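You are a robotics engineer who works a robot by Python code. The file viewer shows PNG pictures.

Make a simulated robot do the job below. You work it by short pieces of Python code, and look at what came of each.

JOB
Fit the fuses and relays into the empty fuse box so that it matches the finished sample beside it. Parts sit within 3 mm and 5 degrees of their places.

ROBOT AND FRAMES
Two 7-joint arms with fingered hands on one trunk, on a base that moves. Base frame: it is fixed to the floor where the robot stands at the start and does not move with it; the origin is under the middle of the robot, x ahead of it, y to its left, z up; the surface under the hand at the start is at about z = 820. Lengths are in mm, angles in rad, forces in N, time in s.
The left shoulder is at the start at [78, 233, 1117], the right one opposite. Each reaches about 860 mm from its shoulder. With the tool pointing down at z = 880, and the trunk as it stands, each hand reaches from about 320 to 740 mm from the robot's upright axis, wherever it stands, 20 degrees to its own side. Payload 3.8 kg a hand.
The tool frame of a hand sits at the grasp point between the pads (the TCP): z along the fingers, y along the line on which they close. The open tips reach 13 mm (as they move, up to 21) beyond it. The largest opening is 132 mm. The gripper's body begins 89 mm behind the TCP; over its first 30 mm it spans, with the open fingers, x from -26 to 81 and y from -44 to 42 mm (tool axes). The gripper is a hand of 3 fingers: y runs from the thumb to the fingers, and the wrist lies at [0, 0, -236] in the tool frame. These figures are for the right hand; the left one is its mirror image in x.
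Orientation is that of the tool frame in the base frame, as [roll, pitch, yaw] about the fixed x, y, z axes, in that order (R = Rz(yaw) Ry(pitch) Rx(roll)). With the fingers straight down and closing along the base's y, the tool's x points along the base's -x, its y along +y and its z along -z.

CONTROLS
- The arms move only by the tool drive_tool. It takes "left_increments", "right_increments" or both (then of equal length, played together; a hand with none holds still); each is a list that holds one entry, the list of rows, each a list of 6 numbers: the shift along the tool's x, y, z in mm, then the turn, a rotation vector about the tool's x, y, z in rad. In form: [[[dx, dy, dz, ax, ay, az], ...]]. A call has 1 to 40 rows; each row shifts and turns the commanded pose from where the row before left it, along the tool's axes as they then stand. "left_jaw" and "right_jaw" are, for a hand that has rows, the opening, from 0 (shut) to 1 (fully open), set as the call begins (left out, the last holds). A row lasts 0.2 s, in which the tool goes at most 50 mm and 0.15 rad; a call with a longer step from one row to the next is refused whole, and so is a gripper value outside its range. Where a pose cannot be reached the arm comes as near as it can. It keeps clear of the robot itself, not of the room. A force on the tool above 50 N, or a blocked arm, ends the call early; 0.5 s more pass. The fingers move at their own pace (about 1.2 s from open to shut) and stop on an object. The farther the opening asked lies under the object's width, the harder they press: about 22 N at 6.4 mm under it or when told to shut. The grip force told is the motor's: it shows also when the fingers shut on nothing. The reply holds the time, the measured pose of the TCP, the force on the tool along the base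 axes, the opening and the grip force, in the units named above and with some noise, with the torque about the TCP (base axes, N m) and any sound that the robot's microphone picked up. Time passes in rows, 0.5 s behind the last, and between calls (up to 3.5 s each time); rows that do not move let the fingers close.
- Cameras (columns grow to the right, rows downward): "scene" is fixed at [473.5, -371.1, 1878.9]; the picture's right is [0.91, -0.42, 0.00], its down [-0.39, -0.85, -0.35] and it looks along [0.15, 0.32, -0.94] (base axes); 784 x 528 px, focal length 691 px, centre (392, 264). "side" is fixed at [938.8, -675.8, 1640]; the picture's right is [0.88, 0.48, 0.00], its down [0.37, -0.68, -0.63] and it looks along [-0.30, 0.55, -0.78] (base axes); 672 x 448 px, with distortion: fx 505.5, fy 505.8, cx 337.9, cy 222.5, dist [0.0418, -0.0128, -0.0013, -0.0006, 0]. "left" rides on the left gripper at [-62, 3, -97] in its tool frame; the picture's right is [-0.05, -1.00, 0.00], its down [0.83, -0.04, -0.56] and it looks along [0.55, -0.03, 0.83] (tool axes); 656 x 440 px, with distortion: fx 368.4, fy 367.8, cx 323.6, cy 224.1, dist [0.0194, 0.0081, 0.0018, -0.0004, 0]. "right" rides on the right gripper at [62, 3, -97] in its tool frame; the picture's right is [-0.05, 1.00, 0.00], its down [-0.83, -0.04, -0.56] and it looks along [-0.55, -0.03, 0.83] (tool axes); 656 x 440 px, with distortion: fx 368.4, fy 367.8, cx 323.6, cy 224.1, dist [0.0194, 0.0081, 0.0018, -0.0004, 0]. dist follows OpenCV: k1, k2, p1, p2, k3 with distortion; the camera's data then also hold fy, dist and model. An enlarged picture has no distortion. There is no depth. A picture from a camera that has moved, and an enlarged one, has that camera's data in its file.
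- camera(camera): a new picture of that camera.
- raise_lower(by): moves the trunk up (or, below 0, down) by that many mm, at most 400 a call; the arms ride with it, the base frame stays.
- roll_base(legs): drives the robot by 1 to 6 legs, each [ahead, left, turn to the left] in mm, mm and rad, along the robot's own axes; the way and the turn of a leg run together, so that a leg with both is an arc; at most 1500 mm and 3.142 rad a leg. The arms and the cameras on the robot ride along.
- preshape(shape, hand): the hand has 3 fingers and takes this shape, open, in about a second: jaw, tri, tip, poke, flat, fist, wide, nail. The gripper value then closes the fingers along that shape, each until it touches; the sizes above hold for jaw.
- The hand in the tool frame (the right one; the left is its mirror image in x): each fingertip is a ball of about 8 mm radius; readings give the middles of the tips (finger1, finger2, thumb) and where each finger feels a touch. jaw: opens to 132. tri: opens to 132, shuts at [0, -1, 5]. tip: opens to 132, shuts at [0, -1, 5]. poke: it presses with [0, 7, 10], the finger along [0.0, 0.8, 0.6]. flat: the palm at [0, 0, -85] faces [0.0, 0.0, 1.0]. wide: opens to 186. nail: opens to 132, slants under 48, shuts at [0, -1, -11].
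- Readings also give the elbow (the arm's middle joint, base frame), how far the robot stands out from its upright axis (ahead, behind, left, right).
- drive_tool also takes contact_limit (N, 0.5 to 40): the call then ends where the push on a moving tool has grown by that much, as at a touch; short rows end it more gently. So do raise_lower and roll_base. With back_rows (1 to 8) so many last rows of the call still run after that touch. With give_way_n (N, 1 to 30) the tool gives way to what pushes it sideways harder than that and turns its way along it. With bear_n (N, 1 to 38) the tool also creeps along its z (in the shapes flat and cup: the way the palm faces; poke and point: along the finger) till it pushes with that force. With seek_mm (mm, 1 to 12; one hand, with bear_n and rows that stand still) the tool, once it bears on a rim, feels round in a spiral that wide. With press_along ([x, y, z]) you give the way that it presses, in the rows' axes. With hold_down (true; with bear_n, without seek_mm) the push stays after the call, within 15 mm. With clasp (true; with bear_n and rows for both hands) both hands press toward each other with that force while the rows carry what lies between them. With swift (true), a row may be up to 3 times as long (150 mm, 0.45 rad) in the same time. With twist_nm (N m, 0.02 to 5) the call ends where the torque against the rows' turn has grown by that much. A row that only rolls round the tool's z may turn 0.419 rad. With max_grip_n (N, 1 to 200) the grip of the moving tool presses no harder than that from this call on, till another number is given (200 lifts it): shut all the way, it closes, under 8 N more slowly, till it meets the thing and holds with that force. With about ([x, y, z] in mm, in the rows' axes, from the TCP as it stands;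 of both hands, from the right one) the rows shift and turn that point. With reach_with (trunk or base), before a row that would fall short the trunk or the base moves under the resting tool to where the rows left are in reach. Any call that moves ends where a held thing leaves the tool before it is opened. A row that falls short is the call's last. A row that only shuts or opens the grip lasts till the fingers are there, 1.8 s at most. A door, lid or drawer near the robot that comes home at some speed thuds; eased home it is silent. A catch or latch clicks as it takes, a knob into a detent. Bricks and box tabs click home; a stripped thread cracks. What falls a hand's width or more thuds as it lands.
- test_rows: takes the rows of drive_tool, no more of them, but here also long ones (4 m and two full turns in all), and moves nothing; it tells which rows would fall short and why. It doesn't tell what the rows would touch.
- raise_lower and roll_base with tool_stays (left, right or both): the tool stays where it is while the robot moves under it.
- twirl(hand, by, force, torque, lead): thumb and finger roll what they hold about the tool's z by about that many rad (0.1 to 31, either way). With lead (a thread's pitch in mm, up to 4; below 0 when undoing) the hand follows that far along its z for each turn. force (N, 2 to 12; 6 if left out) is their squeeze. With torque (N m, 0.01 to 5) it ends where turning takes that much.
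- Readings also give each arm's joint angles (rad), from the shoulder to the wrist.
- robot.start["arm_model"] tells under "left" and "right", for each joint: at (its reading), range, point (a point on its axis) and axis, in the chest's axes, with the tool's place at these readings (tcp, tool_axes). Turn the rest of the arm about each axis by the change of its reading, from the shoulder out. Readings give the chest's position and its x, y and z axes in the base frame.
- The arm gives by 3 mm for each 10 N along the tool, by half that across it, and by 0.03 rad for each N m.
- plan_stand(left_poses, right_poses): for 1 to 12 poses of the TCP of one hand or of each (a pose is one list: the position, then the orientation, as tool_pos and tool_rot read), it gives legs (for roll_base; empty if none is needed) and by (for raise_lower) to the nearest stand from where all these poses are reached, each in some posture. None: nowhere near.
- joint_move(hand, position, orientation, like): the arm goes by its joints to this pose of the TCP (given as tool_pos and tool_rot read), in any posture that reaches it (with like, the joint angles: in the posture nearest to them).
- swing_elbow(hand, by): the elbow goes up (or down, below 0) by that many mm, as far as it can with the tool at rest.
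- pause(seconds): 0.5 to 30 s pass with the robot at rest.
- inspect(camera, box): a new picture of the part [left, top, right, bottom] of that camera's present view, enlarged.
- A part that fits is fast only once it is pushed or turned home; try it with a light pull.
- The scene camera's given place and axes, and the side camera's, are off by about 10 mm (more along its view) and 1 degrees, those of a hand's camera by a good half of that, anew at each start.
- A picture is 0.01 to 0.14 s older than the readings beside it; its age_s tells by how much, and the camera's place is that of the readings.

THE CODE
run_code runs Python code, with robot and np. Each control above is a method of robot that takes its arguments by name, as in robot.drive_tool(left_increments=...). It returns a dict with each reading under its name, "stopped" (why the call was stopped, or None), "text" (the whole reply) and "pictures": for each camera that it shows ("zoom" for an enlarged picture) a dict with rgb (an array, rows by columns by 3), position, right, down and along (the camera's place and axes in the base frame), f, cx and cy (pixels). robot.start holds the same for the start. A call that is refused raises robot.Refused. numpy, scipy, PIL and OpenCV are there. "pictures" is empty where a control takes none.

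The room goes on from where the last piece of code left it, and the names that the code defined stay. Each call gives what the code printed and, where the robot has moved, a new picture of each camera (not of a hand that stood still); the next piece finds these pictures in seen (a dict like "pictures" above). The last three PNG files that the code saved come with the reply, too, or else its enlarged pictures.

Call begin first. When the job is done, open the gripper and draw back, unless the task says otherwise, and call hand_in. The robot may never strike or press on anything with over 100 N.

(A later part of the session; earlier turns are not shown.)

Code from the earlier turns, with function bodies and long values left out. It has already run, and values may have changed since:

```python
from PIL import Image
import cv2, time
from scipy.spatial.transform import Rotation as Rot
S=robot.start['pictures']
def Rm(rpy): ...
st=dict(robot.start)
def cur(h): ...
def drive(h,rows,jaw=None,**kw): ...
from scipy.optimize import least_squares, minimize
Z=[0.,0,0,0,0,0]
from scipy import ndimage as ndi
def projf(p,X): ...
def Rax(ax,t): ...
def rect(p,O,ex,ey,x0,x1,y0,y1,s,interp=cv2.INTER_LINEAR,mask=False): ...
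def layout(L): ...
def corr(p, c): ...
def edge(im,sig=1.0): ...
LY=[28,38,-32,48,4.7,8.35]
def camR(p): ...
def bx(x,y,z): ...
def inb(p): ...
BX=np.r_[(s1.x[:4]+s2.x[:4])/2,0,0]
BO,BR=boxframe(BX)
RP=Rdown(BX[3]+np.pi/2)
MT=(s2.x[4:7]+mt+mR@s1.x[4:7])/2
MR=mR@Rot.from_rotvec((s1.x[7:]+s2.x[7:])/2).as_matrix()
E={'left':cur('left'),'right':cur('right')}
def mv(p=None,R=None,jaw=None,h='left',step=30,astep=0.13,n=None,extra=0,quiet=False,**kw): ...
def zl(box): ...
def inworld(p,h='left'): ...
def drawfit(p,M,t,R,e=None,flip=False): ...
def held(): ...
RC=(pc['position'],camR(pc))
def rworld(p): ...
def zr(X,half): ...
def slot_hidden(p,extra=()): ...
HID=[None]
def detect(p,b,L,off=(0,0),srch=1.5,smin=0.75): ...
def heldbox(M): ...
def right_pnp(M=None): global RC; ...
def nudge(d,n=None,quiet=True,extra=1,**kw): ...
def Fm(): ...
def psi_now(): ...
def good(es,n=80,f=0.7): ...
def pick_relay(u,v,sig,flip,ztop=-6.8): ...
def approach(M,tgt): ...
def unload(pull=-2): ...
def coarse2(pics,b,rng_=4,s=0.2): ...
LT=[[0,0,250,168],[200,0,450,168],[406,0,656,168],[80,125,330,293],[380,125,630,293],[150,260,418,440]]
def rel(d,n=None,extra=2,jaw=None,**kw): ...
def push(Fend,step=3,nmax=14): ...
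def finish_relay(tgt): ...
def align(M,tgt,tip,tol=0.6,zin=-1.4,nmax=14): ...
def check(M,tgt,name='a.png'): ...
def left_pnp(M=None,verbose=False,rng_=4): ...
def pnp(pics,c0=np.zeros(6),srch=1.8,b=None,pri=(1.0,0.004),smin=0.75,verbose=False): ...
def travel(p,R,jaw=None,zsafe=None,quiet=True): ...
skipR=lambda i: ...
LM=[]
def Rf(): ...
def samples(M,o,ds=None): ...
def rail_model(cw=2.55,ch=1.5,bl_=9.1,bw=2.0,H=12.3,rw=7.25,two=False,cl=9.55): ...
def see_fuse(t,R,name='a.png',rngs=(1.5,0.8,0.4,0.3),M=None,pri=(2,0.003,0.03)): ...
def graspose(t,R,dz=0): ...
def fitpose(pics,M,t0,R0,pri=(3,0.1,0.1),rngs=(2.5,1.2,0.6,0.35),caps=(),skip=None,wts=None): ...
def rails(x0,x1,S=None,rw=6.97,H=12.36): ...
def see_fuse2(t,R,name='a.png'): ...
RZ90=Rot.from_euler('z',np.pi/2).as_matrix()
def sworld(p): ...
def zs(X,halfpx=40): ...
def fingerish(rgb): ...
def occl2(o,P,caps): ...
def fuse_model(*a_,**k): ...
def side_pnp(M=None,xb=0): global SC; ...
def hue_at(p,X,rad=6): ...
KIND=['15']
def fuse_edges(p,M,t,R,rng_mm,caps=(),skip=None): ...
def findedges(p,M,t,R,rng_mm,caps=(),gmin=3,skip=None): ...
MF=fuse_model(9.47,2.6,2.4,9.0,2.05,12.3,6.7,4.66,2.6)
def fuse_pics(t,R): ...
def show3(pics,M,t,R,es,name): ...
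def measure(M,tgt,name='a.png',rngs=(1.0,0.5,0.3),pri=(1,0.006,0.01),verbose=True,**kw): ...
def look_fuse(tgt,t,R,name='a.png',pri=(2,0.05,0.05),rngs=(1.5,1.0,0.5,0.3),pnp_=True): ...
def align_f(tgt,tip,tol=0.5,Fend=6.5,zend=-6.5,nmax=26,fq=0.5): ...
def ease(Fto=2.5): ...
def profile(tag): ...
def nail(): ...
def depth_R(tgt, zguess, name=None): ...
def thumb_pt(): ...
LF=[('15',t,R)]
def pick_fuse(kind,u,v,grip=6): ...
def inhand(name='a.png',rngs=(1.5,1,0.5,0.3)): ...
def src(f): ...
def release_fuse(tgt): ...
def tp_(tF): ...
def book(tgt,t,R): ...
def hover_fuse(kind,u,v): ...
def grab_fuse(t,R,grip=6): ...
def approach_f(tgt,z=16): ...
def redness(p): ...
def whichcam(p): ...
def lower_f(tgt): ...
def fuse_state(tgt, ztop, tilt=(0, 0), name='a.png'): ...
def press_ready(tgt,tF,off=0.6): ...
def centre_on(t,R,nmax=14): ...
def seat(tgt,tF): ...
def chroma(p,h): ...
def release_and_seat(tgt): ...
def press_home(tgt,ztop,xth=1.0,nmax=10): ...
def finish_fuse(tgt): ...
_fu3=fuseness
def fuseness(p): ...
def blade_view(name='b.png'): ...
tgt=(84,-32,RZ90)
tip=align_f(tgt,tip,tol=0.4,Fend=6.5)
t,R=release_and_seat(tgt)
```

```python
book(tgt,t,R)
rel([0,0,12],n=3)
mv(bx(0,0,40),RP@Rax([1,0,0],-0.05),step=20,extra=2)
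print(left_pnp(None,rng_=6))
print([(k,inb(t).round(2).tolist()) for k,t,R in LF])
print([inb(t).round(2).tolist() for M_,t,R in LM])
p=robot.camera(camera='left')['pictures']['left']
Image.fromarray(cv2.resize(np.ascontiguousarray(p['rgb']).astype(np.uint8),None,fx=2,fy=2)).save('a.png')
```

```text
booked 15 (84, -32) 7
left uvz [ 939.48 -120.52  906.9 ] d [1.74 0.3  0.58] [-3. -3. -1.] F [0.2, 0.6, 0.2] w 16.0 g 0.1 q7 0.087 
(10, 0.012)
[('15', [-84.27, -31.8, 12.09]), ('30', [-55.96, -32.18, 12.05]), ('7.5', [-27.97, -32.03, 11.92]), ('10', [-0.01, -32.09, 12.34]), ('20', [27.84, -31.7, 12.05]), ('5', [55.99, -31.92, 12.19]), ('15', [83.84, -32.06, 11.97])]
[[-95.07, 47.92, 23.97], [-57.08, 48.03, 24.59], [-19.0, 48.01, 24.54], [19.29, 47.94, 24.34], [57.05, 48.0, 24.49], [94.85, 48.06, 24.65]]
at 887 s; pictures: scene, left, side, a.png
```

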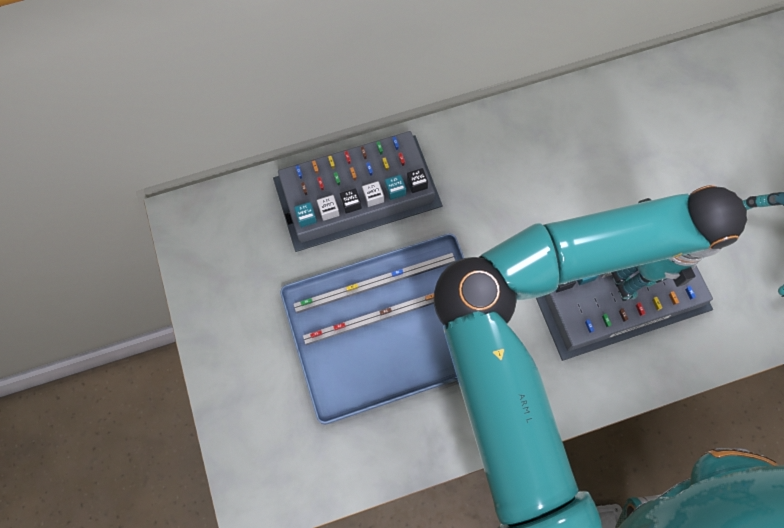

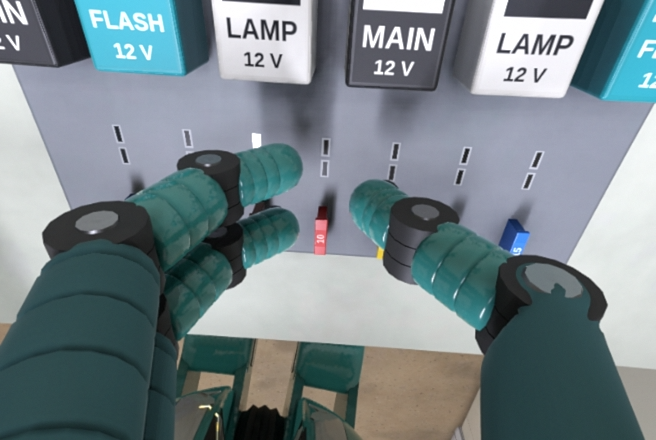

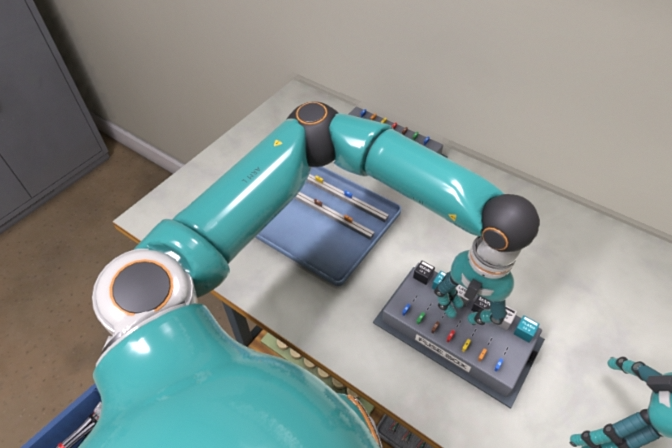

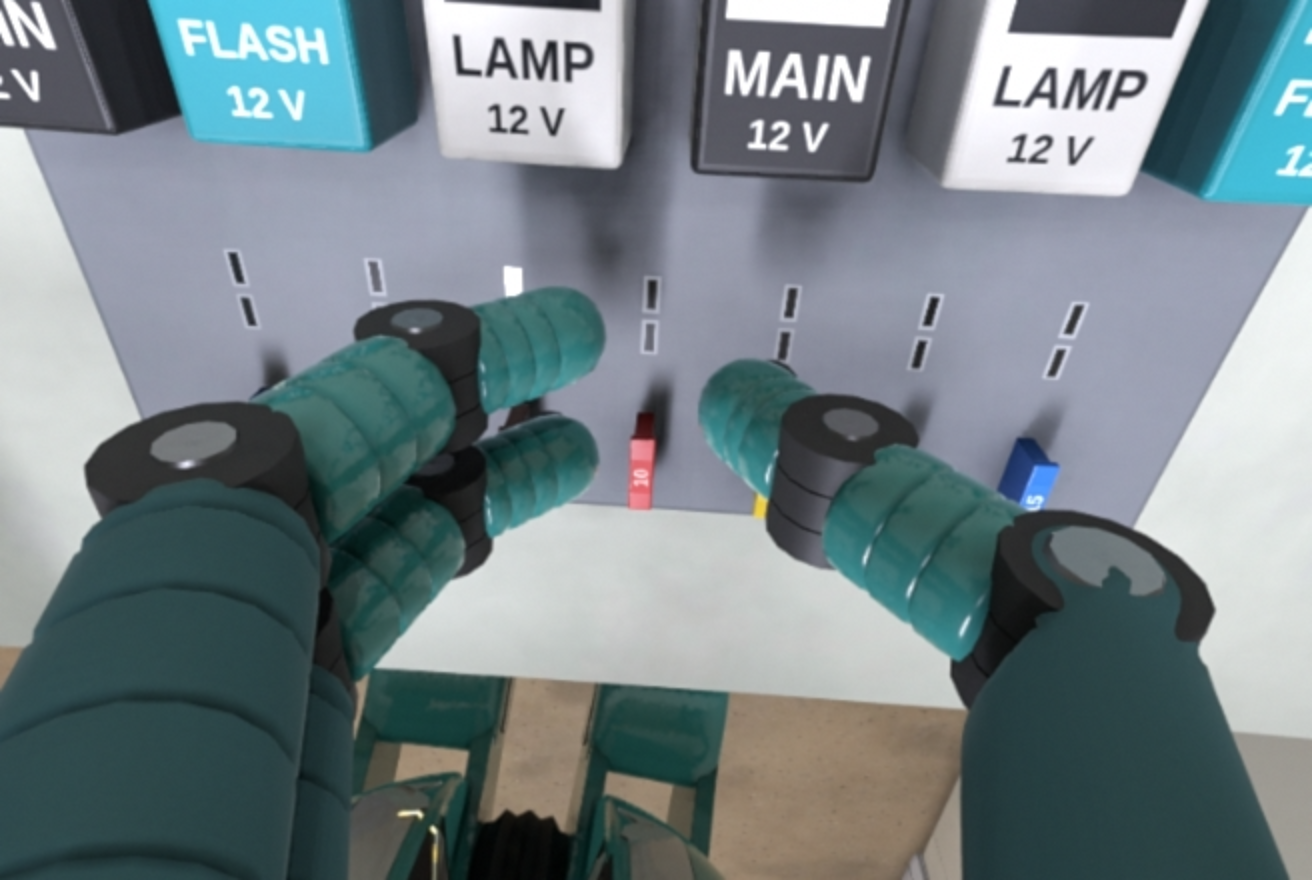

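```python
VW=[]
for x_,z_ in [(0,40),(42,38),(76,40),(20,50),(-42,38),(-76,40)]:
    r=mv(bx(x_,0,z_),RP@Rax([1,0,0],-0.05),step=22,extra=3,quiet=True);assert not r['stopped']
    Rr=Rot.from_matrix(np.array([cur('left')[1]]+[Rm(robot.pause(seconds=0.5)['left_tool_rot']) for i in range(3)])).mean().as_matrix()
    E['left']=(E['left'][0],Rr)
    q=left_pnp(None,rng_=6)
    ps=[zl(b) for b in LT[:5]]
    VW.append(dict(E=E['left'],Rr=Rr,ps=ps));print(x_,q,inb(E['left'][0]),(BR.T@Rot.from_matrix(E['left'][1]@Rr.T).as_rotvec()*1000).round(1))
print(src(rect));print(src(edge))
```

```text
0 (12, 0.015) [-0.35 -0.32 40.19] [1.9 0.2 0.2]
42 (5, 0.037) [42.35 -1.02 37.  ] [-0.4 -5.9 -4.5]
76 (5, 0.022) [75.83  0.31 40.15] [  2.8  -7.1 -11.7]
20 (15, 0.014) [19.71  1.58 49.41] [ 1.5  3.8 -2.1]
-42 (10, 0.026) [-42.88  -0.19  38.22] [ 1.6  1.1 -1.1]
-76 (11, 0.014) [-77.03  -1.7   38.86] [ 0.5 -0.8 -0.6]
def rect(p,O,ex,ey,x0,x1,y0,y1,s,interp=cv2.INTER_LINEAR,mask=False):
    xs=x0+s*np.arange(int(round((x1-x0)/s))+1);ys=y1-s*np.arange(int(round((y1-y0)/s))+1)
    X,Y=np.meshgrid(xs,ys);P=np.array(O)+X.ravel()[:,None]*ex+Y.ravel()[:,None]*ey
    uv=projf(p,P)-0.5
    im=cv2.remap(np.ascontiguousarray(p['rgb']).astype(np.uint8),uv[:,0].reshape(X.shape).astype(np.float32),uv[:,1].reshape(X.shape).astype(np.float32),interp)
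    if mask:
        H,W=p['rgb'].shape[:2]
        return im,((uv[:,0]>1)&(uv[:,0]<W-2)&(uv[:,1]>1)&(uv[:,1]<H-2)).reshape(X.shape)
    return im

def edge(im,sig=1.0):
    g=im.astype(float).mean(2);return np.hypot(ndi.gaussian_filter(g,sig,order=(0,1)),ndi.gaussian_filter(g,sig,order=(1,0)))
at 903 s; pictures: scene, left, side, 3706_zoom.png, 3707_zoom.png, 3708_zoom.png
```

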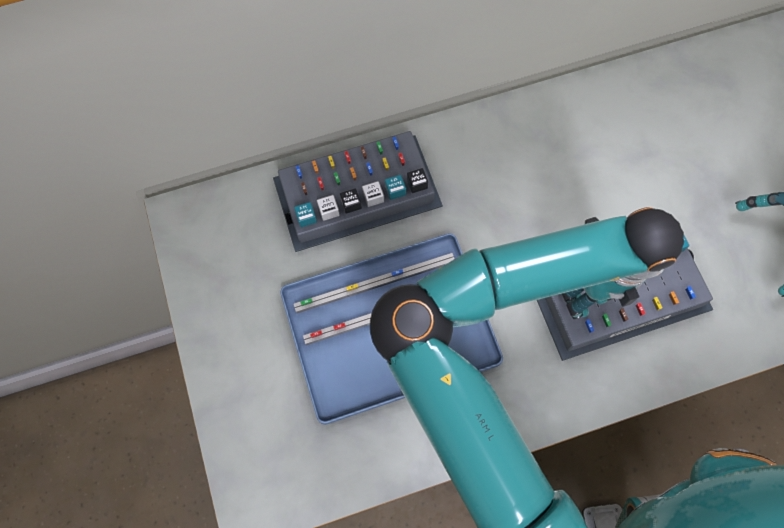

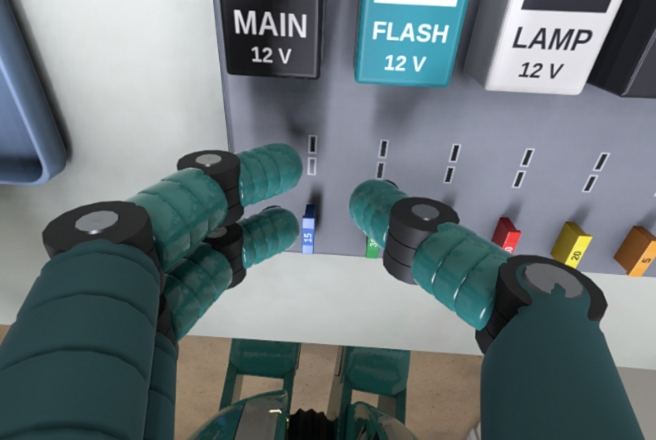

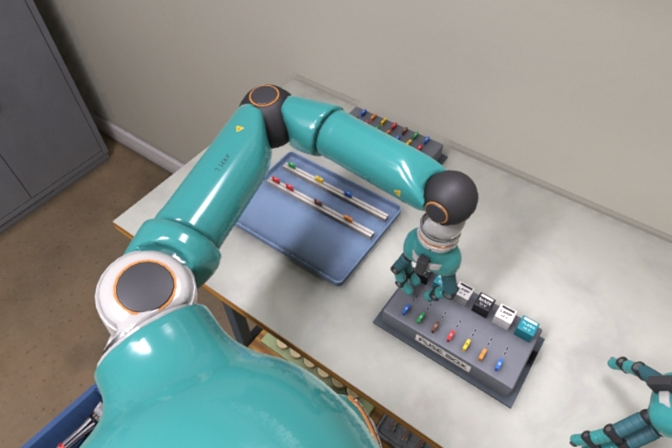

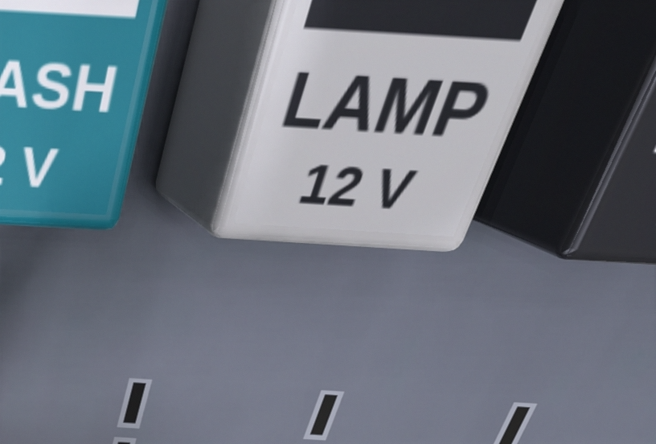

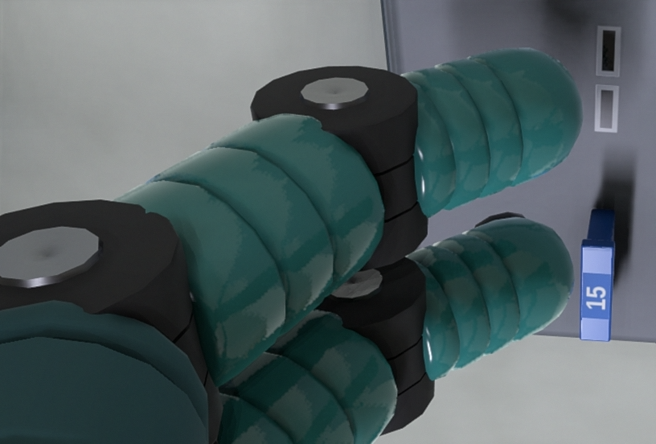

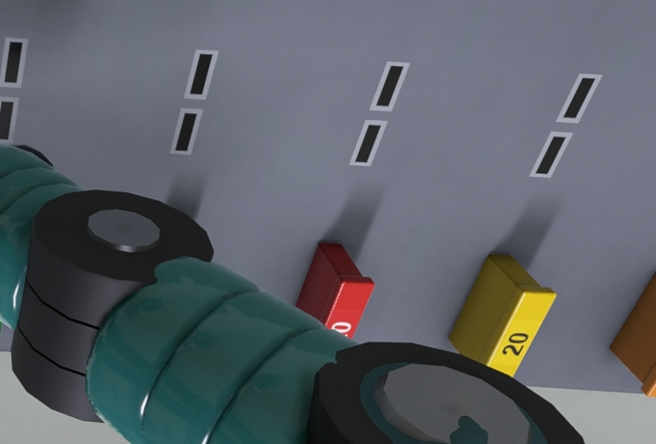

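```python
RX=[(i-2.5)*38 for i in range(6)];ZR=24.85
def inw(p,Et):
    q=dict(p);tp,tR=Et;q['position']=tp+tR@MT;q['right'],q['down'],q['along']=(tR@MR).T;return q
rows=[]
for v in VW:
    row=[]
    for i in range(6):
        im=np.zeros((141,141,3),np.uint8);best=-1
        for p in v['ps'][:3]:
            i_,m=rect(inw(p,v['E']),bx(RX[i],48,ZR),BR[:,0],BR[:,1],-14,14,-14,14,0.2,mask=True)
            if m.mean()>best: best=m.mean();im=i_*m[...,None]
        im=im.copy();im[70,::4]=(255,0,0);im[::4,70]=(255,0,0);row.append(im)
    rows.append(np.hstack(row))
Image.fromarray(np.vstack(rows).astype(np.uint8)).save('a.png')
```

```text
at 903 s; pictures: a.png
```

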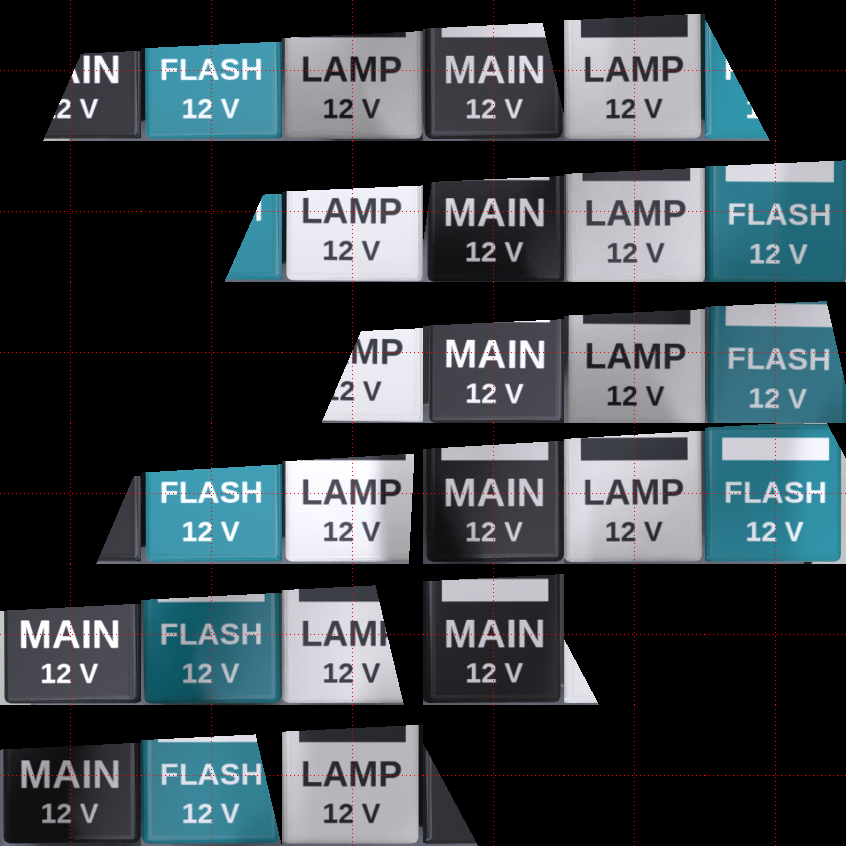

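```python
PT=[(-6.5,0,4.5,3.8),(6.5,0,4.5,3.8),(-3,-7.7,3.8,2.9),(3.6,-7.7,3.2,2.9)]
TM={};FP={}
for i in range(6):
    v=VW[{0:4,1:3,2:0,3:4,4:3,5:3}[i]]
    for j,(px,py,w,h) in enumerate(PT):
        c=bx(RX[i]+px,48+py,ZR);best=None
        for p in v['ps'][:3]:
            im,m=rect(inw(p,v['E']),c,BR[:,0],BR[:,1],-w,w,-h,h,0.1,mask=True)
            if m.all(): best=im
        assert best is not None,(i,j)
        TM[i,j]=ndi.gaussian_filter(best.astype(np.float32).mean(2),1.0);FP[i,j]=c
def match_lab(p,srch,smin=0.8,maps=False):
    out=[];n=int(round(srch/0.1));H,W=p['rgb'].shape[:2]
    for key,c in FP.items():
        u,v=projf(p,c)[0]
        if not(0<u<W and 0<v<H): continue
        px,py,w,h=PT[key[1]]
        im,m=rect(p,c,BR[:,0],BR[:,1],-w-srch,w+srch,-h-srch,h+srch,0.1,mask=True)
        if m.mean()<0.5: continue
        g=ndi.gaussian_filter(im.astype(np.float32).mean(2),1.0);T=TM[key]
        M=cv2.matchTemplate(g,T,cv2.TM_CCOEFF_NORMED);okm=cv2.matchTemplate(m.astype(np.float32),np.ones_like(T),cv2.TM_CCORR)>T.size-0.5;M=np.where(okm,M,-1)
        if maps: out.append(M);continue
        j,i=np.unravel_index(M.argmax(),M.shape)
        if not(0<i<2*n and 0<j<2*n) or M.max()<smin or M[j-1:j+2,i-1:i+2].min()<0: continue
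        di=0.5*(M[j,i-1]-M[j,i+1])/(M[j,i-1]-2*M[j,i]+M[j,i+1]);dj=0.5*(M[j-1,i]-M[j+1,i])/(M[j-1,i]-2*M[j,i]+M[j+1,i])
        out.append((key,projf(p,c+BR[:,0]*(i+di-n)*0.1-BR[:,1]*(j+dj-n)*0.1)[0],M.max()))
    return out
lay=layout(LY);PS=BO+lay[:,:1]*BR[:,0]+lay[:,1:2]*BR[:,1]
def vpose(v,c): return (v['E'][0]+c[:3],Rot.from_rotvec(c[3:]).as_matrix()@v['E'][1])
def bundle(C,srch):
    obs=[]
    for iv,v in enumerate(VW):
        Et=vpose(v,C[iv])
        for p in v['ps']:
            pw=inw(p,Et);HID[0]=slot_hidden(pw)
            obs+=[(iv,p,('s',k),u) for k,u,s in detect(pw,BX,LY,srch=min(srch,1.5))];HID[0]=None
            obs+=[(iv,p,k,u) for k,u,s in match_lab(pw,srch)]
    keys=list(FP);nv=len(VW)
    def un(x):
        Cx=x[:6*nv].reshape(-1,6);d=x[6*nv:6*nv+48].reshape(-1,2);hz=x[6*nv+48:]
        return Cx,{k:FP[k]+BR@[d[n_,0],d[n_,1],hz[k[0]]] for n_,k in enumerate(keys)},hz
    def f(x):
        Cx,F_,hz=un(x);res=[];Es=[vpose(v,c) for v,c in zip(VW,Cx)];cache={}
        for iv,p,k,u in obs:
            if id(p) not in cache: cache[id(p)]=inw(p,Es[iv])
            pw=cache[id(p)];X=PS[k[1]] if k[0]=='s' else F_[k]
            res+=list((projf(pw,X)[0]-u)*((X-pw['position'])@pw['along'])/pw['f']/0.03)
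        pr=[Rot.from_matrix(e[1]@v['Rr'].T).as_rotvec()/0.003 for e,v in zip(Es,VW)]
        return np.concatenate([res,np.ravel(pr),[(inb(F_[i,0])[2]-ZR)/0.3 for i in range(6)],x[6*nv:6*nv+48]/2])
    s=least_squares(f,np.r_[C.ravel(),np.zeros(54)],loss='soft_l1',x_scale=np.r_[np.tile([1,1,1,.01,.01,.01],nv),np.ones(54)],max_nfev=25)
    Cx,F_,hz=un(s.x);e=np.linalg.norm(s.fun[:2*len(obs)].reshape(-1,2),axis=1)*0.03
    print(len(obs),'rms',np.sqrt((e**2).mean()),'max',e.max(),[(sum(o[0]==iv and o[2][0]=='s' for o in obs),sum(o[0]==iv and o[2][0]!='s' for o in obs)) for iv in range(nv)])
    return Cx,F_
C=np.zeros((len(VW),6))
for sr in (2.5,1.2): C,FP=bundle(C,sr)
print([round(inb(FP[i,0])[2],2) for i in range(6)])
for v,c in zip(VW,C): print(c[:3],(BR.T@Rot.from_matrix(vpose(v,c)[1]@v['Rr'].T).as_rotvec()*1000).round(1))
for i in range(6): print([(inb(FP[i,j])[:2]-[RX[i]+PT[j][0],48+PT[j][1]]).round(2).tolist() for j in range(4)])
```

```text
162 rms 0.12431787539440736 max 0.797139369613161 [(11, 18), (7, 17), (7, 15), (15, 22), (10, 17), (11, 12)]
163 rms 0.07120584558845551 max 0.512594606403699 [(12, 18), (11, 17), (3, 15), (15, 22), (10, 17), (11, 12)]
[np.float64(24.9), np.float64(24.86), np.float64(24.82), np.float64(24.95), np.float64(24.71), np.float64(24.29)]
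[ 0.01 -0.03 -0.01] [2.5 0.4 0.2]
[ 0.13  0.33 -0.93] [2.4 0.7 0.1]
[0.43 1.39 0.22] [-14.3  -3.7   0.9]
[ 0.03 -0.06 -0.03] [ 2.5  4.4 -2.2]
[-0.01  0.08  0.01] [ 0.9  0.9 -1.9]
[-0.02 -0.09 -0.06] [ 2.2 -1.3 -0.3]
[[0.07, 0.14], [0.06, 0.12], [0.06, 0.14], [0.05, 0.14]]
[[-0.0, -0.05], [0.0, -0.04], [0.0, -0.04], [0.0, -0.05]]
[[-0.0, -0.01], [0.02, -0.02], [-0.0, -0.02], [0.02, -0.01]]
[[-0.05, 0.03], [0.0, 0.01], [-0.04, 0.02], [-0.01, 0.01]]
[[0.07, -0.05], [0.09, -0.04], [0.07, -0.07], [0.09, -0.07]]
[[0.29, -0.09], [0.37, -0.09], [0.32, -0.15], [0.36, -0.15]]
at 903 s; pictures: none, as the robot has not moved
```

```python
LT2=[[0,0,250,168],[200,0,450,168],[406,0,656,168],[20,80,270,248],[220,80,470,248],[406,80,656,248]]
VW=[dict(v,E=vpose(v,c)) for iv,(v,c) in enumerate(zip(VW,C)) if iv!=2]
for x_,y_,z_ in [(50,6,50),(84,6,48),(84,0,36)]:
    r=mv(bx(x_,y_,z_),RP@Rax([1,0,0],-0.05),step=22,extra=3,quiet=True);assert not r['stopped']
    rs=[robot.pause(seconds=0.5) for i in range(3)]
    Rr=Rot.from_matrix(np.array([Rm(r_['left_tool_rot']) for r_ in rs])).mean().as_matrix()
    E['left']=(np.mean([r_['left_tool_pos'] for r_ in rs],0),Rr)
    VW.append(dict(E=E['left'],Rr=Rr,ps=[zl(b) for b in LT2]))
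C=np.zeros((len(VW),6))
for sr in (3.5,1.5,1.0): C,FP=bundle(C,sr)
print([round(inb(FP[i,0])[2],2) for i in range(6)])
for v,c in zip(VW,C): print(c[:3],(BR.T@Rot.from_matrix(vpose(v,c)[1]@v['Rr'].T).as_rotvec()*1000).round(1))
for i in range(6): print([(inb(FP[i,j])[:2]-[RX[i]+PT[j][0],48+PT[j][1]]).round(2).tolist() for j in range(4)])
E['left']=vpose(VW[-1],C[-1])
```

```text
208 rms 0.06269112951515371 max 0.5168479313495666 [(11, 18), (10, 17), (15, 22), (10, 17), (11, 12), (0, 19), (13, 15), (5, 13)]
224 rms 0.0607072715927839 max 0.5170811184596165 [(11, 18), (10, 17), (15, 22), (10, 17), (11, 12), (10, 19), (13, 15), (11, 13)]
228 rms 0.02113580262064638 max 0.12602643325462182 [(13, 18), (8, 17), (16, 22), (10, 17), (11, 12), (11, 19), (14, 15), (12, 13)]
[np.float64(24.88), np.float64(24.87), np.float64(24.85), np.float64(24.98), np.float64(24.82), np.float64(24.84)]
[-0.01  0.05  0.01] [1.5 0.1 0.2]
[-0.05  0.05 -0.  ] [1.5 0.3 0.2]
[-0.03  0.06  0.02] [ 1.4  3.9 -2. ]
[0.01 0.05 0.01] [-0.2  1.1 -2. ]
[0.02 0.05 0.05] [ 1.3 -0.8 -0.5]
[-0.42 -0.89  0.13] [-0.5  0.4  1.2]
[-0.17 -0.55  0.38] [ 1.5 -1.3  0.3]
[ 0.43 -0.86 -0.4 ] [ 1.9 -0.2  0.2]
[[0.08, 0.18], [0.08, 0.16], [0.07, 0.18], [0.07, 0.18]]
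[[0.02, -0.01], [0.02, -0.01], [0.02, -0.0], [0.01, -0.01]]
[[0.0, 0.03], [0.0, 0.02], [-0.0, 0.02], [0.01, 0.04]]
[[-0.09, 0.06], [-0.03, 0.05], [-0.07, 0.07], [-0.03, 0.05]]
[[0.01, -0.0], [0.01, -0.0], [0.01, -0.0], [0.01, -0.0]]
[[0.0, 0.0], [-0.0, 0.0], [0.01, 0.0], [-0.0, 0.01]]
at 912 s; pictures: scene, left, side, 3737_zoom.png, 3738_zoom.png, 3739_zoom.png
```

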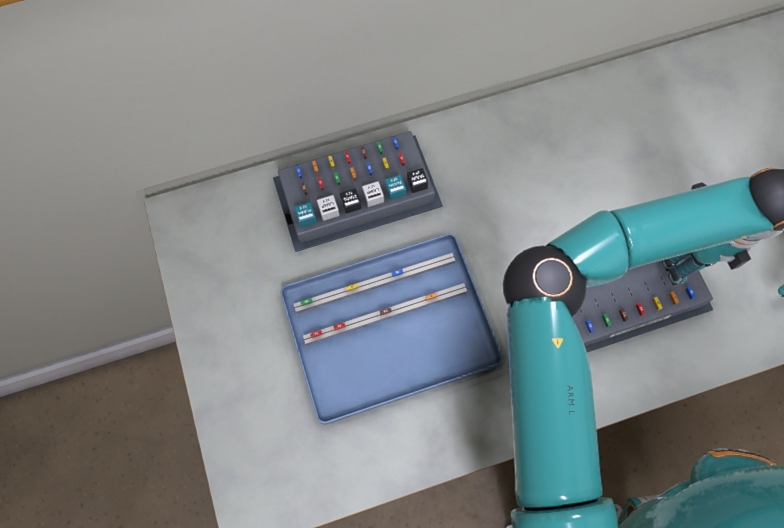

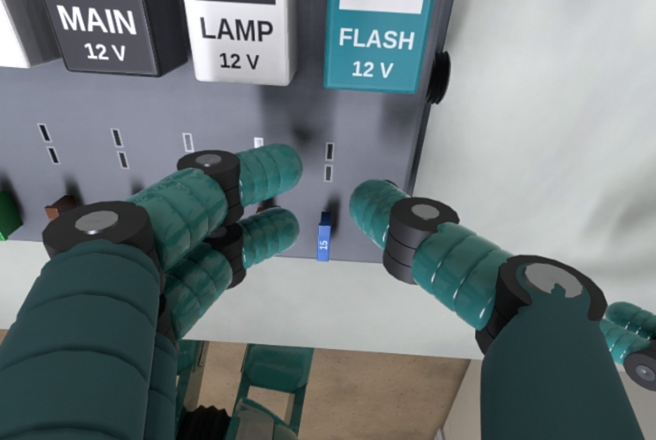

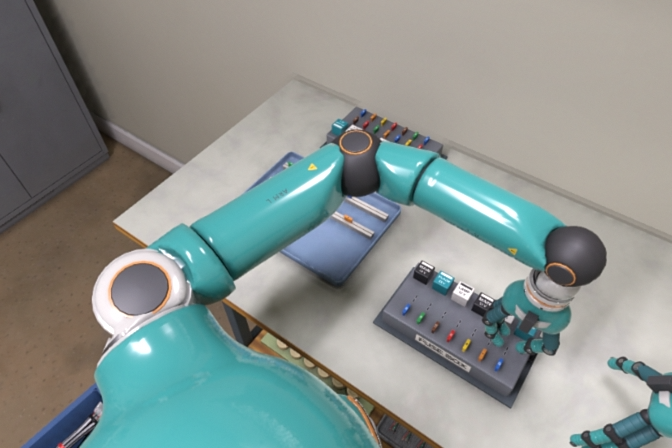

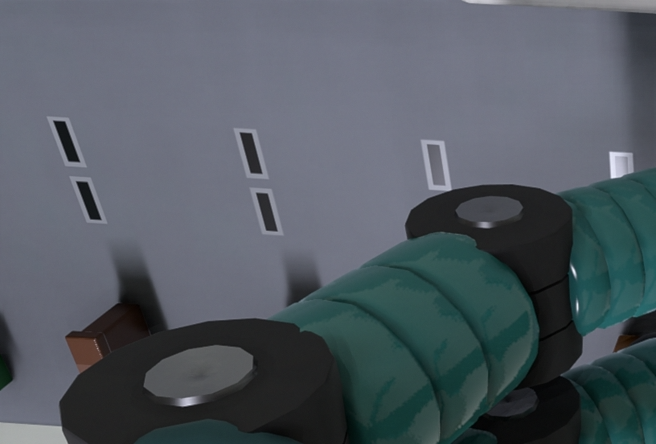

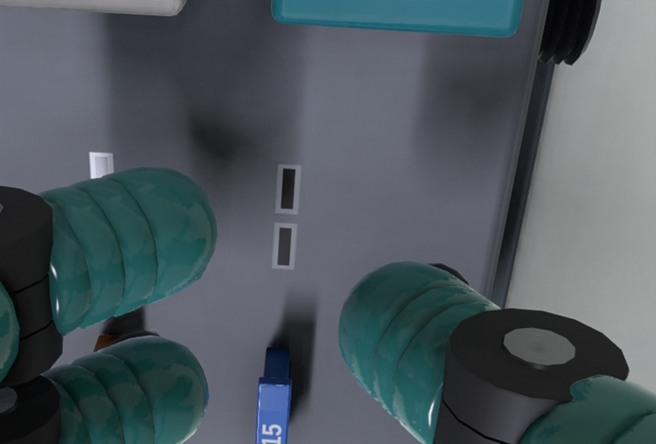

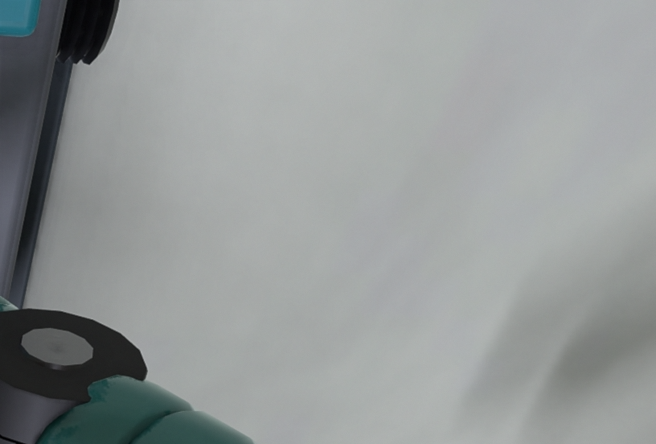

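```python
_left_pnp_slots=left_pnp
def left_pnp(M=None,verbose=False,rng_=4,slots=True):
    p0=inworld(S['left']);uvs=projf(p0,np.array(list(FP.values())))
    tiles=[b for b in LT2[:3] if ((uvs[:,0]>b[0])&(uvs[:,0]<b[2])&(uvs[:,1]>b[1])&(uvs[:,1]<b[3])).any()]
    hid=slot_hidden(p0,heldbox(M));uv=projf(p0,PS)[~hid]
    if slots: tiles+=[b for b in LT2[3:] if ((uv[:,0]>b[0])&(uv[:,0]<b[2])&(uv[:,1]>b[1])&(uv[:,1]<b[3])).any()]
    ps=[zl(b) for b in tiles];Rr=cur('left')[1]
    Et=(E['left'][0],Rot.from_matrix(np.array([Rr,E['left'][1]])).mean().as_matrix());Rpri=Et[1]
    Ms=[m for p in ps for m in match_lab(inw(p,Et),rng_,maps=True)];acc=sum(ndi.maximum_filter(np.maximum(m,0),7)**4 for m in Ms);acc=ndi.gaussian_filter(acc,2)
    j,i=np.unravel_index(acc.argmax(),acc.shape);n=(acc.shape[0]-1)//2;Et=(Et[0]-BR@[(i-n)*0.1,(n-j)*0.1,0],Et[1]);ppri=Et[0]
    for it,sr in enumerate((2.0,0.9,0.7)):
        obs=[]
        for p in ps:
            pw=inw(p,Et);obs+=[(p,FP[k],u,1) for k,u,s in match_lab(pw,sr)]
            if it>0 and slots:
                HID[0]=slot_hidden(pw,heldbox(M));obs+=[(p,PS[k],u,0) for k,u,s in detect(pw,BX,LY,srch=0.9,smin=0.8)];HID[0]=None
        def f(c):
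            Ec=(Et[0]+c[:3],Rot.from_rotvec(c[3:]).as_matrix()@Et[1]);ca={id(p):inw(p,Ec) for p in ps};res=[]
            for p,X,u,_ in obs:
                pw=ca[id(p)];res+=list((projf(pw,X)[0]-u)*((X-pw['position'])@pw['along'])/pw['f']/0.03)
            return np.concatenate([res,Rot.from_matrix(Ec[1]@Rpri.T).as_rotvec()/0.004,(Ec[0]-ppri)/3])
        s=least_squares(f,np.zeros(6),loss='cauchy' if it else 'soft_l1',f_scale=1.5,x_scale=[1,1,1,.01,.01,.01]);c=s.x;Et=(Et[0]+c[:3],Rot.from_rotvec(c[3:]).as_matrix()@Et[1])
    e=np.linalg.norm(s.fun[:-6].reshape(-1,2),axis=1)*0.03;ok=e<0.12;nl=int(sum(o[3] and k for o,k in zip(obs,ok)));ns=int(ok.sum()-nl)
    if verbose: print('  left',nl,ns,len(obs),np.median(e).round(3),inb(Et[0]),(BR.T@Rot.from_matrix(Et[1]@Rr.T).as_rotvec()*1000).round(1))
    assert nl>=4 and ok.mean()>0.7 and np.linalg.norm(Et[0]-cur('left')[0])<5,('LEFT LOC POOR',nl,ns,len(obs),Et[0]-cur('left')[0])
    E['left']=Et;return '%d+%d'%(nl,ns),round(float(np.median(e)),3)
E0=E['left'];print(inb(E0[0]))
for sl in (True,False,False):
    E['left']=(E0[0]+np.random.randn(3)*1.2,E0[1]);left_pnp(verbose=True,slots=sl)
for k in range(3): print(right_pnp(),inb(RC[0]))
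p=robot.camera(camera='right')['pictures']['right'];pw=rworld(robot.inspect(camera='right',box=[150,200,510,440])['pictures']['zoom'])
Image.fromarray(np.hstack([np.ascontiguousarray(p['rgb'])[::-1,::-1],np.ascontiguousarray(pw['rgb'])[:440][::-1,::-1]][:1]).astype(np.uint8)).save('a.png')
print(projf(rworld(S['right']),np.array([bx(84,-32,12),bx(95,48,25),bx(-84,0,0),bx(84,0,0)])))
```

```text
[84.01  0.09 37.35]
  left 13 12 25 0.011 [84.01  0.09 37.35] [ 1.9 -0.2  0.2]
  left 13 0 13 0.005 [84.01  0.11 37.41] [ 1.1 -0.7  0.4]
  left 13 0 13 0.005 [84.01  0.11 37.4 ] [ 1.2 -0.7  0.4]
(14, np.float64(0.019), [0.09, -0.03, 0.24]) [329.74 -11.36  57.6 ]
(14, np.float64(0.021), [0.03, 0.0, -0.01]) [329.75 -11.4   57.6 ]
(14, np.float64(0.022), [-0.0, 0.0, 0.02]) [329.73 -11.4   57.6 ]
[[369.61 316.25]
 [242.91 340.88]
 [328.64 336.35]
 [320.12 300.48]]
at 912 s; pictures: a.png
```

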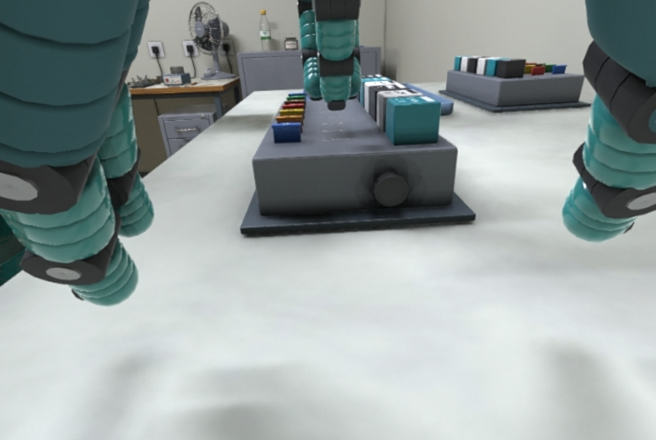

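```python
RB=[[236,282,336,349],[310,282,410,349]];RB=[[225,275,345,355],[300,285,410,359]]
def rpics(): return [rworld(robot.inspect(camera='right',box=b)['pictures']['zoom']) for b in RB]
pts=[(86.4,-41.5,12),(86.4,-22.5,12),(86,-41,0.3),(86,-23,0.3),(58.4,-41.5,12),(30.4,-41.5,12),(2.4,-41.5,12),(-25.6,-41.5,12),(-53.6,-41.5,12),(-81.6,-41.5,12.5),
     (108.6,34.4,24.4),(108.6,61.6,24.4),(108.6,34.4,0.3),(108.6,61.6,0.3),(70.6,34.4,24.4),(70.6,34.4,0.3),(32.6,34.4,24.4),(-43.4,34.4,24.4),(-81.4,34.4,24.4)]
RREF=[];ims=[];HW=16
def gray(p): return ndi.gaussian_filter(np.ascontiguousarray(p['rgb']).astype(np.float32),(1,1,0))
for ip,p in enumerate(rpics()):
    g=gray(p);im=np.ascontiguousarray(p['rgb']).astype(np.uint8).copy()
    for X in pts:
        u,v=projf(p,bx(*X))[0];iu,iv=int(u),int(v)
        if HW+12<iu<g.shape[1]-HW-12 and HW+12<iv<g.shape[0]-HW-12:
            RREF.append((ip,bx(*X),g[iv-HW:iv+HW+1,iu-HW:iu+HW+1].copy(),np.array([u-iu,v-iv])));cv2.rectangle(im,(iu-HW,iv-HW),(iu+HW,iv+HW),(255,0,0),1)
    ims.append(im[:436][::-1,::-1])
Image.fromarray(np.hstack(ims[::-1])).save('a.png');print(len(RREF))
_right_pnp_slots=right_pnp
def right_pnp(M=None,verbose=False):
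    global RC
    ps=rpics();gs=[gray(p) for p in ps];obs=[];n=10
    for ip,X,T,fr in RREF:
        u,v=projf(ps[ip],X)[0];iu,iv=int(u),int(v);w=gs[ip][max(0,iv-HW-n):iv+HW+n+1,max(0,iu-HW-n):iu+HW+n+1]
        if w.shape[:2]!=(2*(HW+n)+1,)*2: continue
        Mx=cv2.matchTemplate(w,T,cv2.TM_CCOEFF_NORMED);j,i=np.unravel_index(Mx.argmax(),Mx.shape)
        if not(0<i<2*n and 0<j<2*n) or Mx.max()<0.93: continue
        di=0.5*(Mx[j,i-1]-Mx[j,i+1])/(Mx[j,i-1]-2*Mx[j,i]+Mx[j,i+1]);dj=0.5*(Mx[j-1,i]-Mx[j+1,i])/(Mx[j-1,i]-2*Mx[j,i]+Mx[j+1,i])
        obs.append((ip,X,np.array([iu+i+di-n,iv+j+dj-n])+fr))
    def f(c):
        cc=[corr(p,c) for p in ps];res=[]
        for ip,X,u in obs: p=cc[ip];res+=list((projf(p,X)[0]-u)*((X-p['position'])@p['along'])/p['f']/0.04)
        return np.concatenate([res,c[:3]/0.8,c[3:]/0.002])
    s=least_squares(f,np.zeros(6),loss='soft_l1',x_scale=[1,1,1,.01,.01,.01]);e=np.linalg.norm(s.fun[:-6].reshape(-1,2),axis=1)*0.04;k=int((e<0.1).sum())
    if k>=6: pc=corr(ps[0],s.x);RC=(pc['position'],camR(pc))
    else: print('RIGHT LOC POOR',k,len(obs))
    return k,round(float(np.median(e)),3),np.round(s.x[:3],2).tolist()
print(right_pnp(),inb(RC[0]))
```

```text
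15
(15, 0.002, [-0.0, -0.0, -0.0]) [329.73 -11.39  57.59]
at 912 s; pictures: a.png
```

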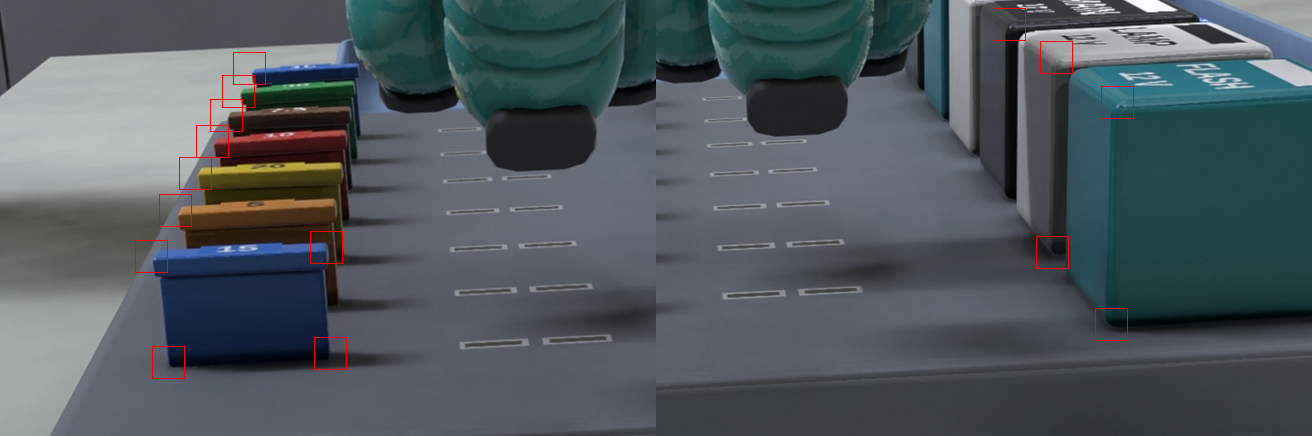

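```python
t,R=hover_fuse('10',495,-24.5)
grab_fuse(t,R)
print(right_pnp(),inb(RC[0]));rc=RC;print(_right_pnp_slots(),inb(RC[0]));print(projf(rworld(S['right']),bx(0,0,5)));RC=rc;print(projf(rworld(S['right']),bx(0,0,5)))
```

```text
hover [492.67 -28.88 846.62] [(177, 0.92)]
  hue [334.69   0.18   0.57] [347.34   0.28   0.58]
  fuse uvz [492.63 -27.86 848.23] yaw 180.45 rail True 848.23 [(207, 0.84)] [(144, 1.0)]
     dt [-0.03 -1.02  1.39]
  fuse uvz [492.75 -27.17 848.  ] yaw 180.45 rail True 848.01 [(207, 0.82)] [(145, 1.0)]
     dt [ 0.11 -1.15  0.5 ]
  fuse uvz [492.44 -27.61 848.85] yaw 180.44 rail True 848.85 [(206, 0.87)] [(145, 0.97)]
     dt [-0.25 -0.23 -0.56]
  left to go [-0.25 -0.23 -0.56] F [ 0.2  -0.1  -0.28]
  pre [0.05 0.65 0.94]
  grip 0.3 6.0 [[-12.4, 8.2, 4.9], [11.7, 7.7, 5.5], [0.0, -9.1, 4.2]] [[-8.6, 3.2, 5.0], [8.4, 2.7, 3.6], [0.5, -5.1, 6.5]] [0.22 1.42 1.41]
  inhand [-0.4   0.59  0.1 ] [ 3.66 -0.73 -4.92] [(103, 0.89)] 0.0 4.1
  inhand [-0.53  0.48  0.05] [ 3.03 -0.71 -5.85] [(111, 0.86)] 0.0 4.5
  held 4.5 [[-12.4, 7.2, 5.5], [11.7, 7.7, 5.5], [0.0, -9.1, 4.2]]
(8, 0.043, [-0.06, -0.17, 0.06]) [329.75 -11.34  57.41]
(15, np.float64(0.017), [-0.14, 0.18, -0.15]) [329.82 -11.19  57.63]
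[[325.48 328.53]]
[[325.51 328.45]]
at 926 s; pictures: scene, left, side, c.png, b.png, a.png
```

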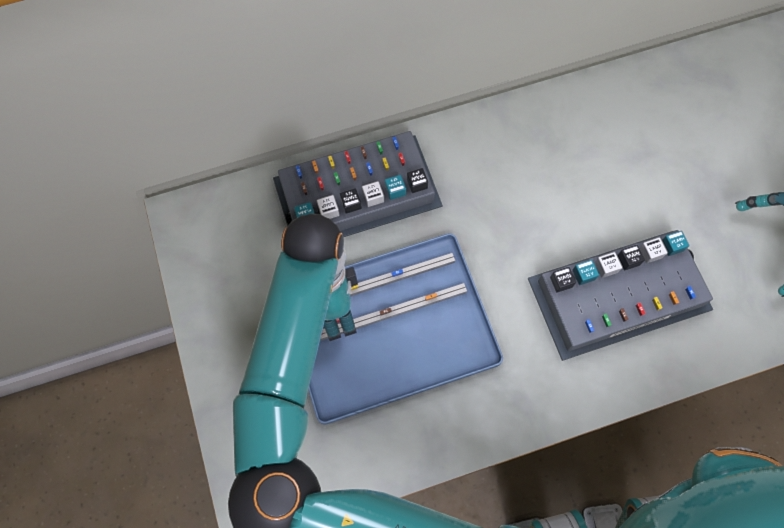

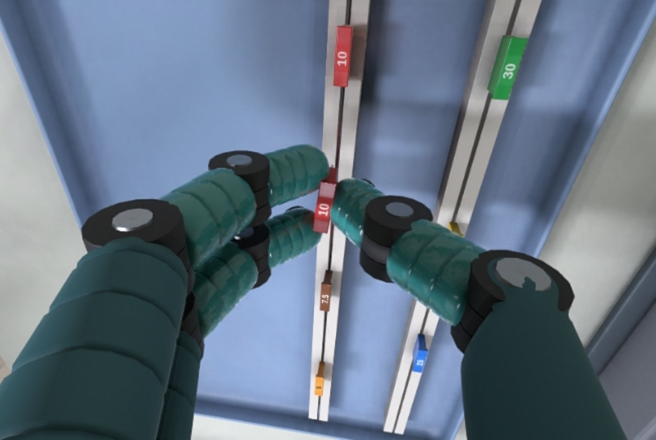

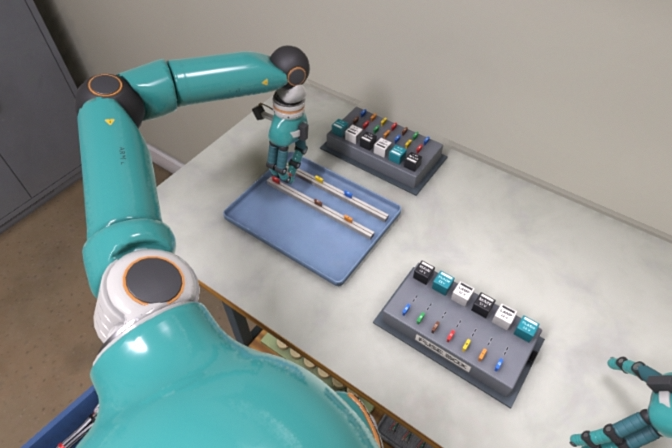

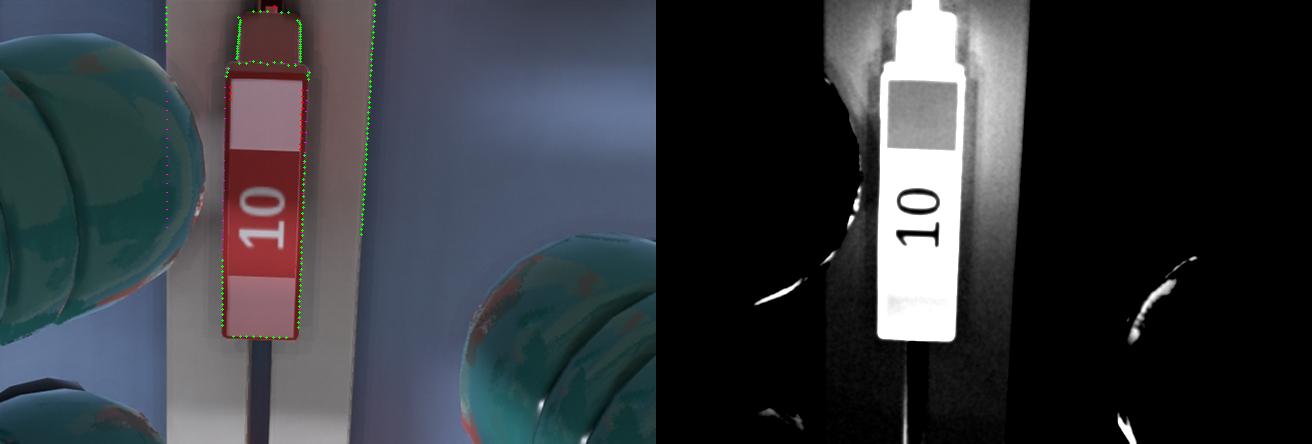

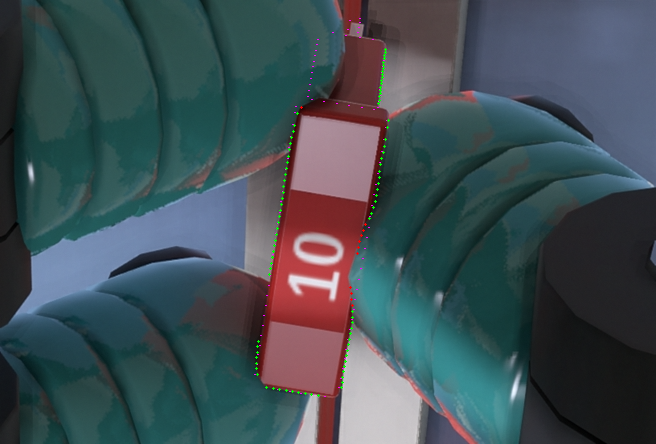

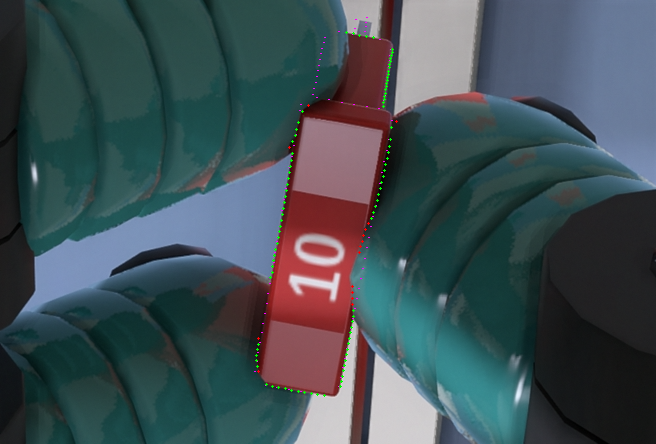

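```python
_travel=travel
def travel(p,R,jaw=None,zsafe=None,quiet=True):
    _travel(p,R,jaw,zsafe,quiet);drive('left',[Z,Z])
    pc,Rc=cur('left')
    if np.linalg.norm(pc-np.array(p))>2.2:
        print('  travel off',pc-np.array(p));E['left']=(pc,Rot.from_matrix(np.array([Rc,R])).mean().as_matrix());mv(p,R,step=3,extra=2,quiet=True)
tgt=(-84,0,RZ90)
tip,ang,es=approach_f(tgt);blade_view()
```

```text
('14+8', 0.012)
  tip [ 0.72  0.03 15.14] ang [-0.62 -0.37  0.9 ] inhand [-0.99  0.35 -0.54] q [(118, 0.92), (73, 0.88), (85, 0.88)] 14+8 10
0.0 3.7 [[-12.3, 6.6, 6.1], [11.7, 7.7, 5.5], [0.0, -9.1, 4.2]]
at 931 s; pictures: scene, left, side, a.png, b.png
```

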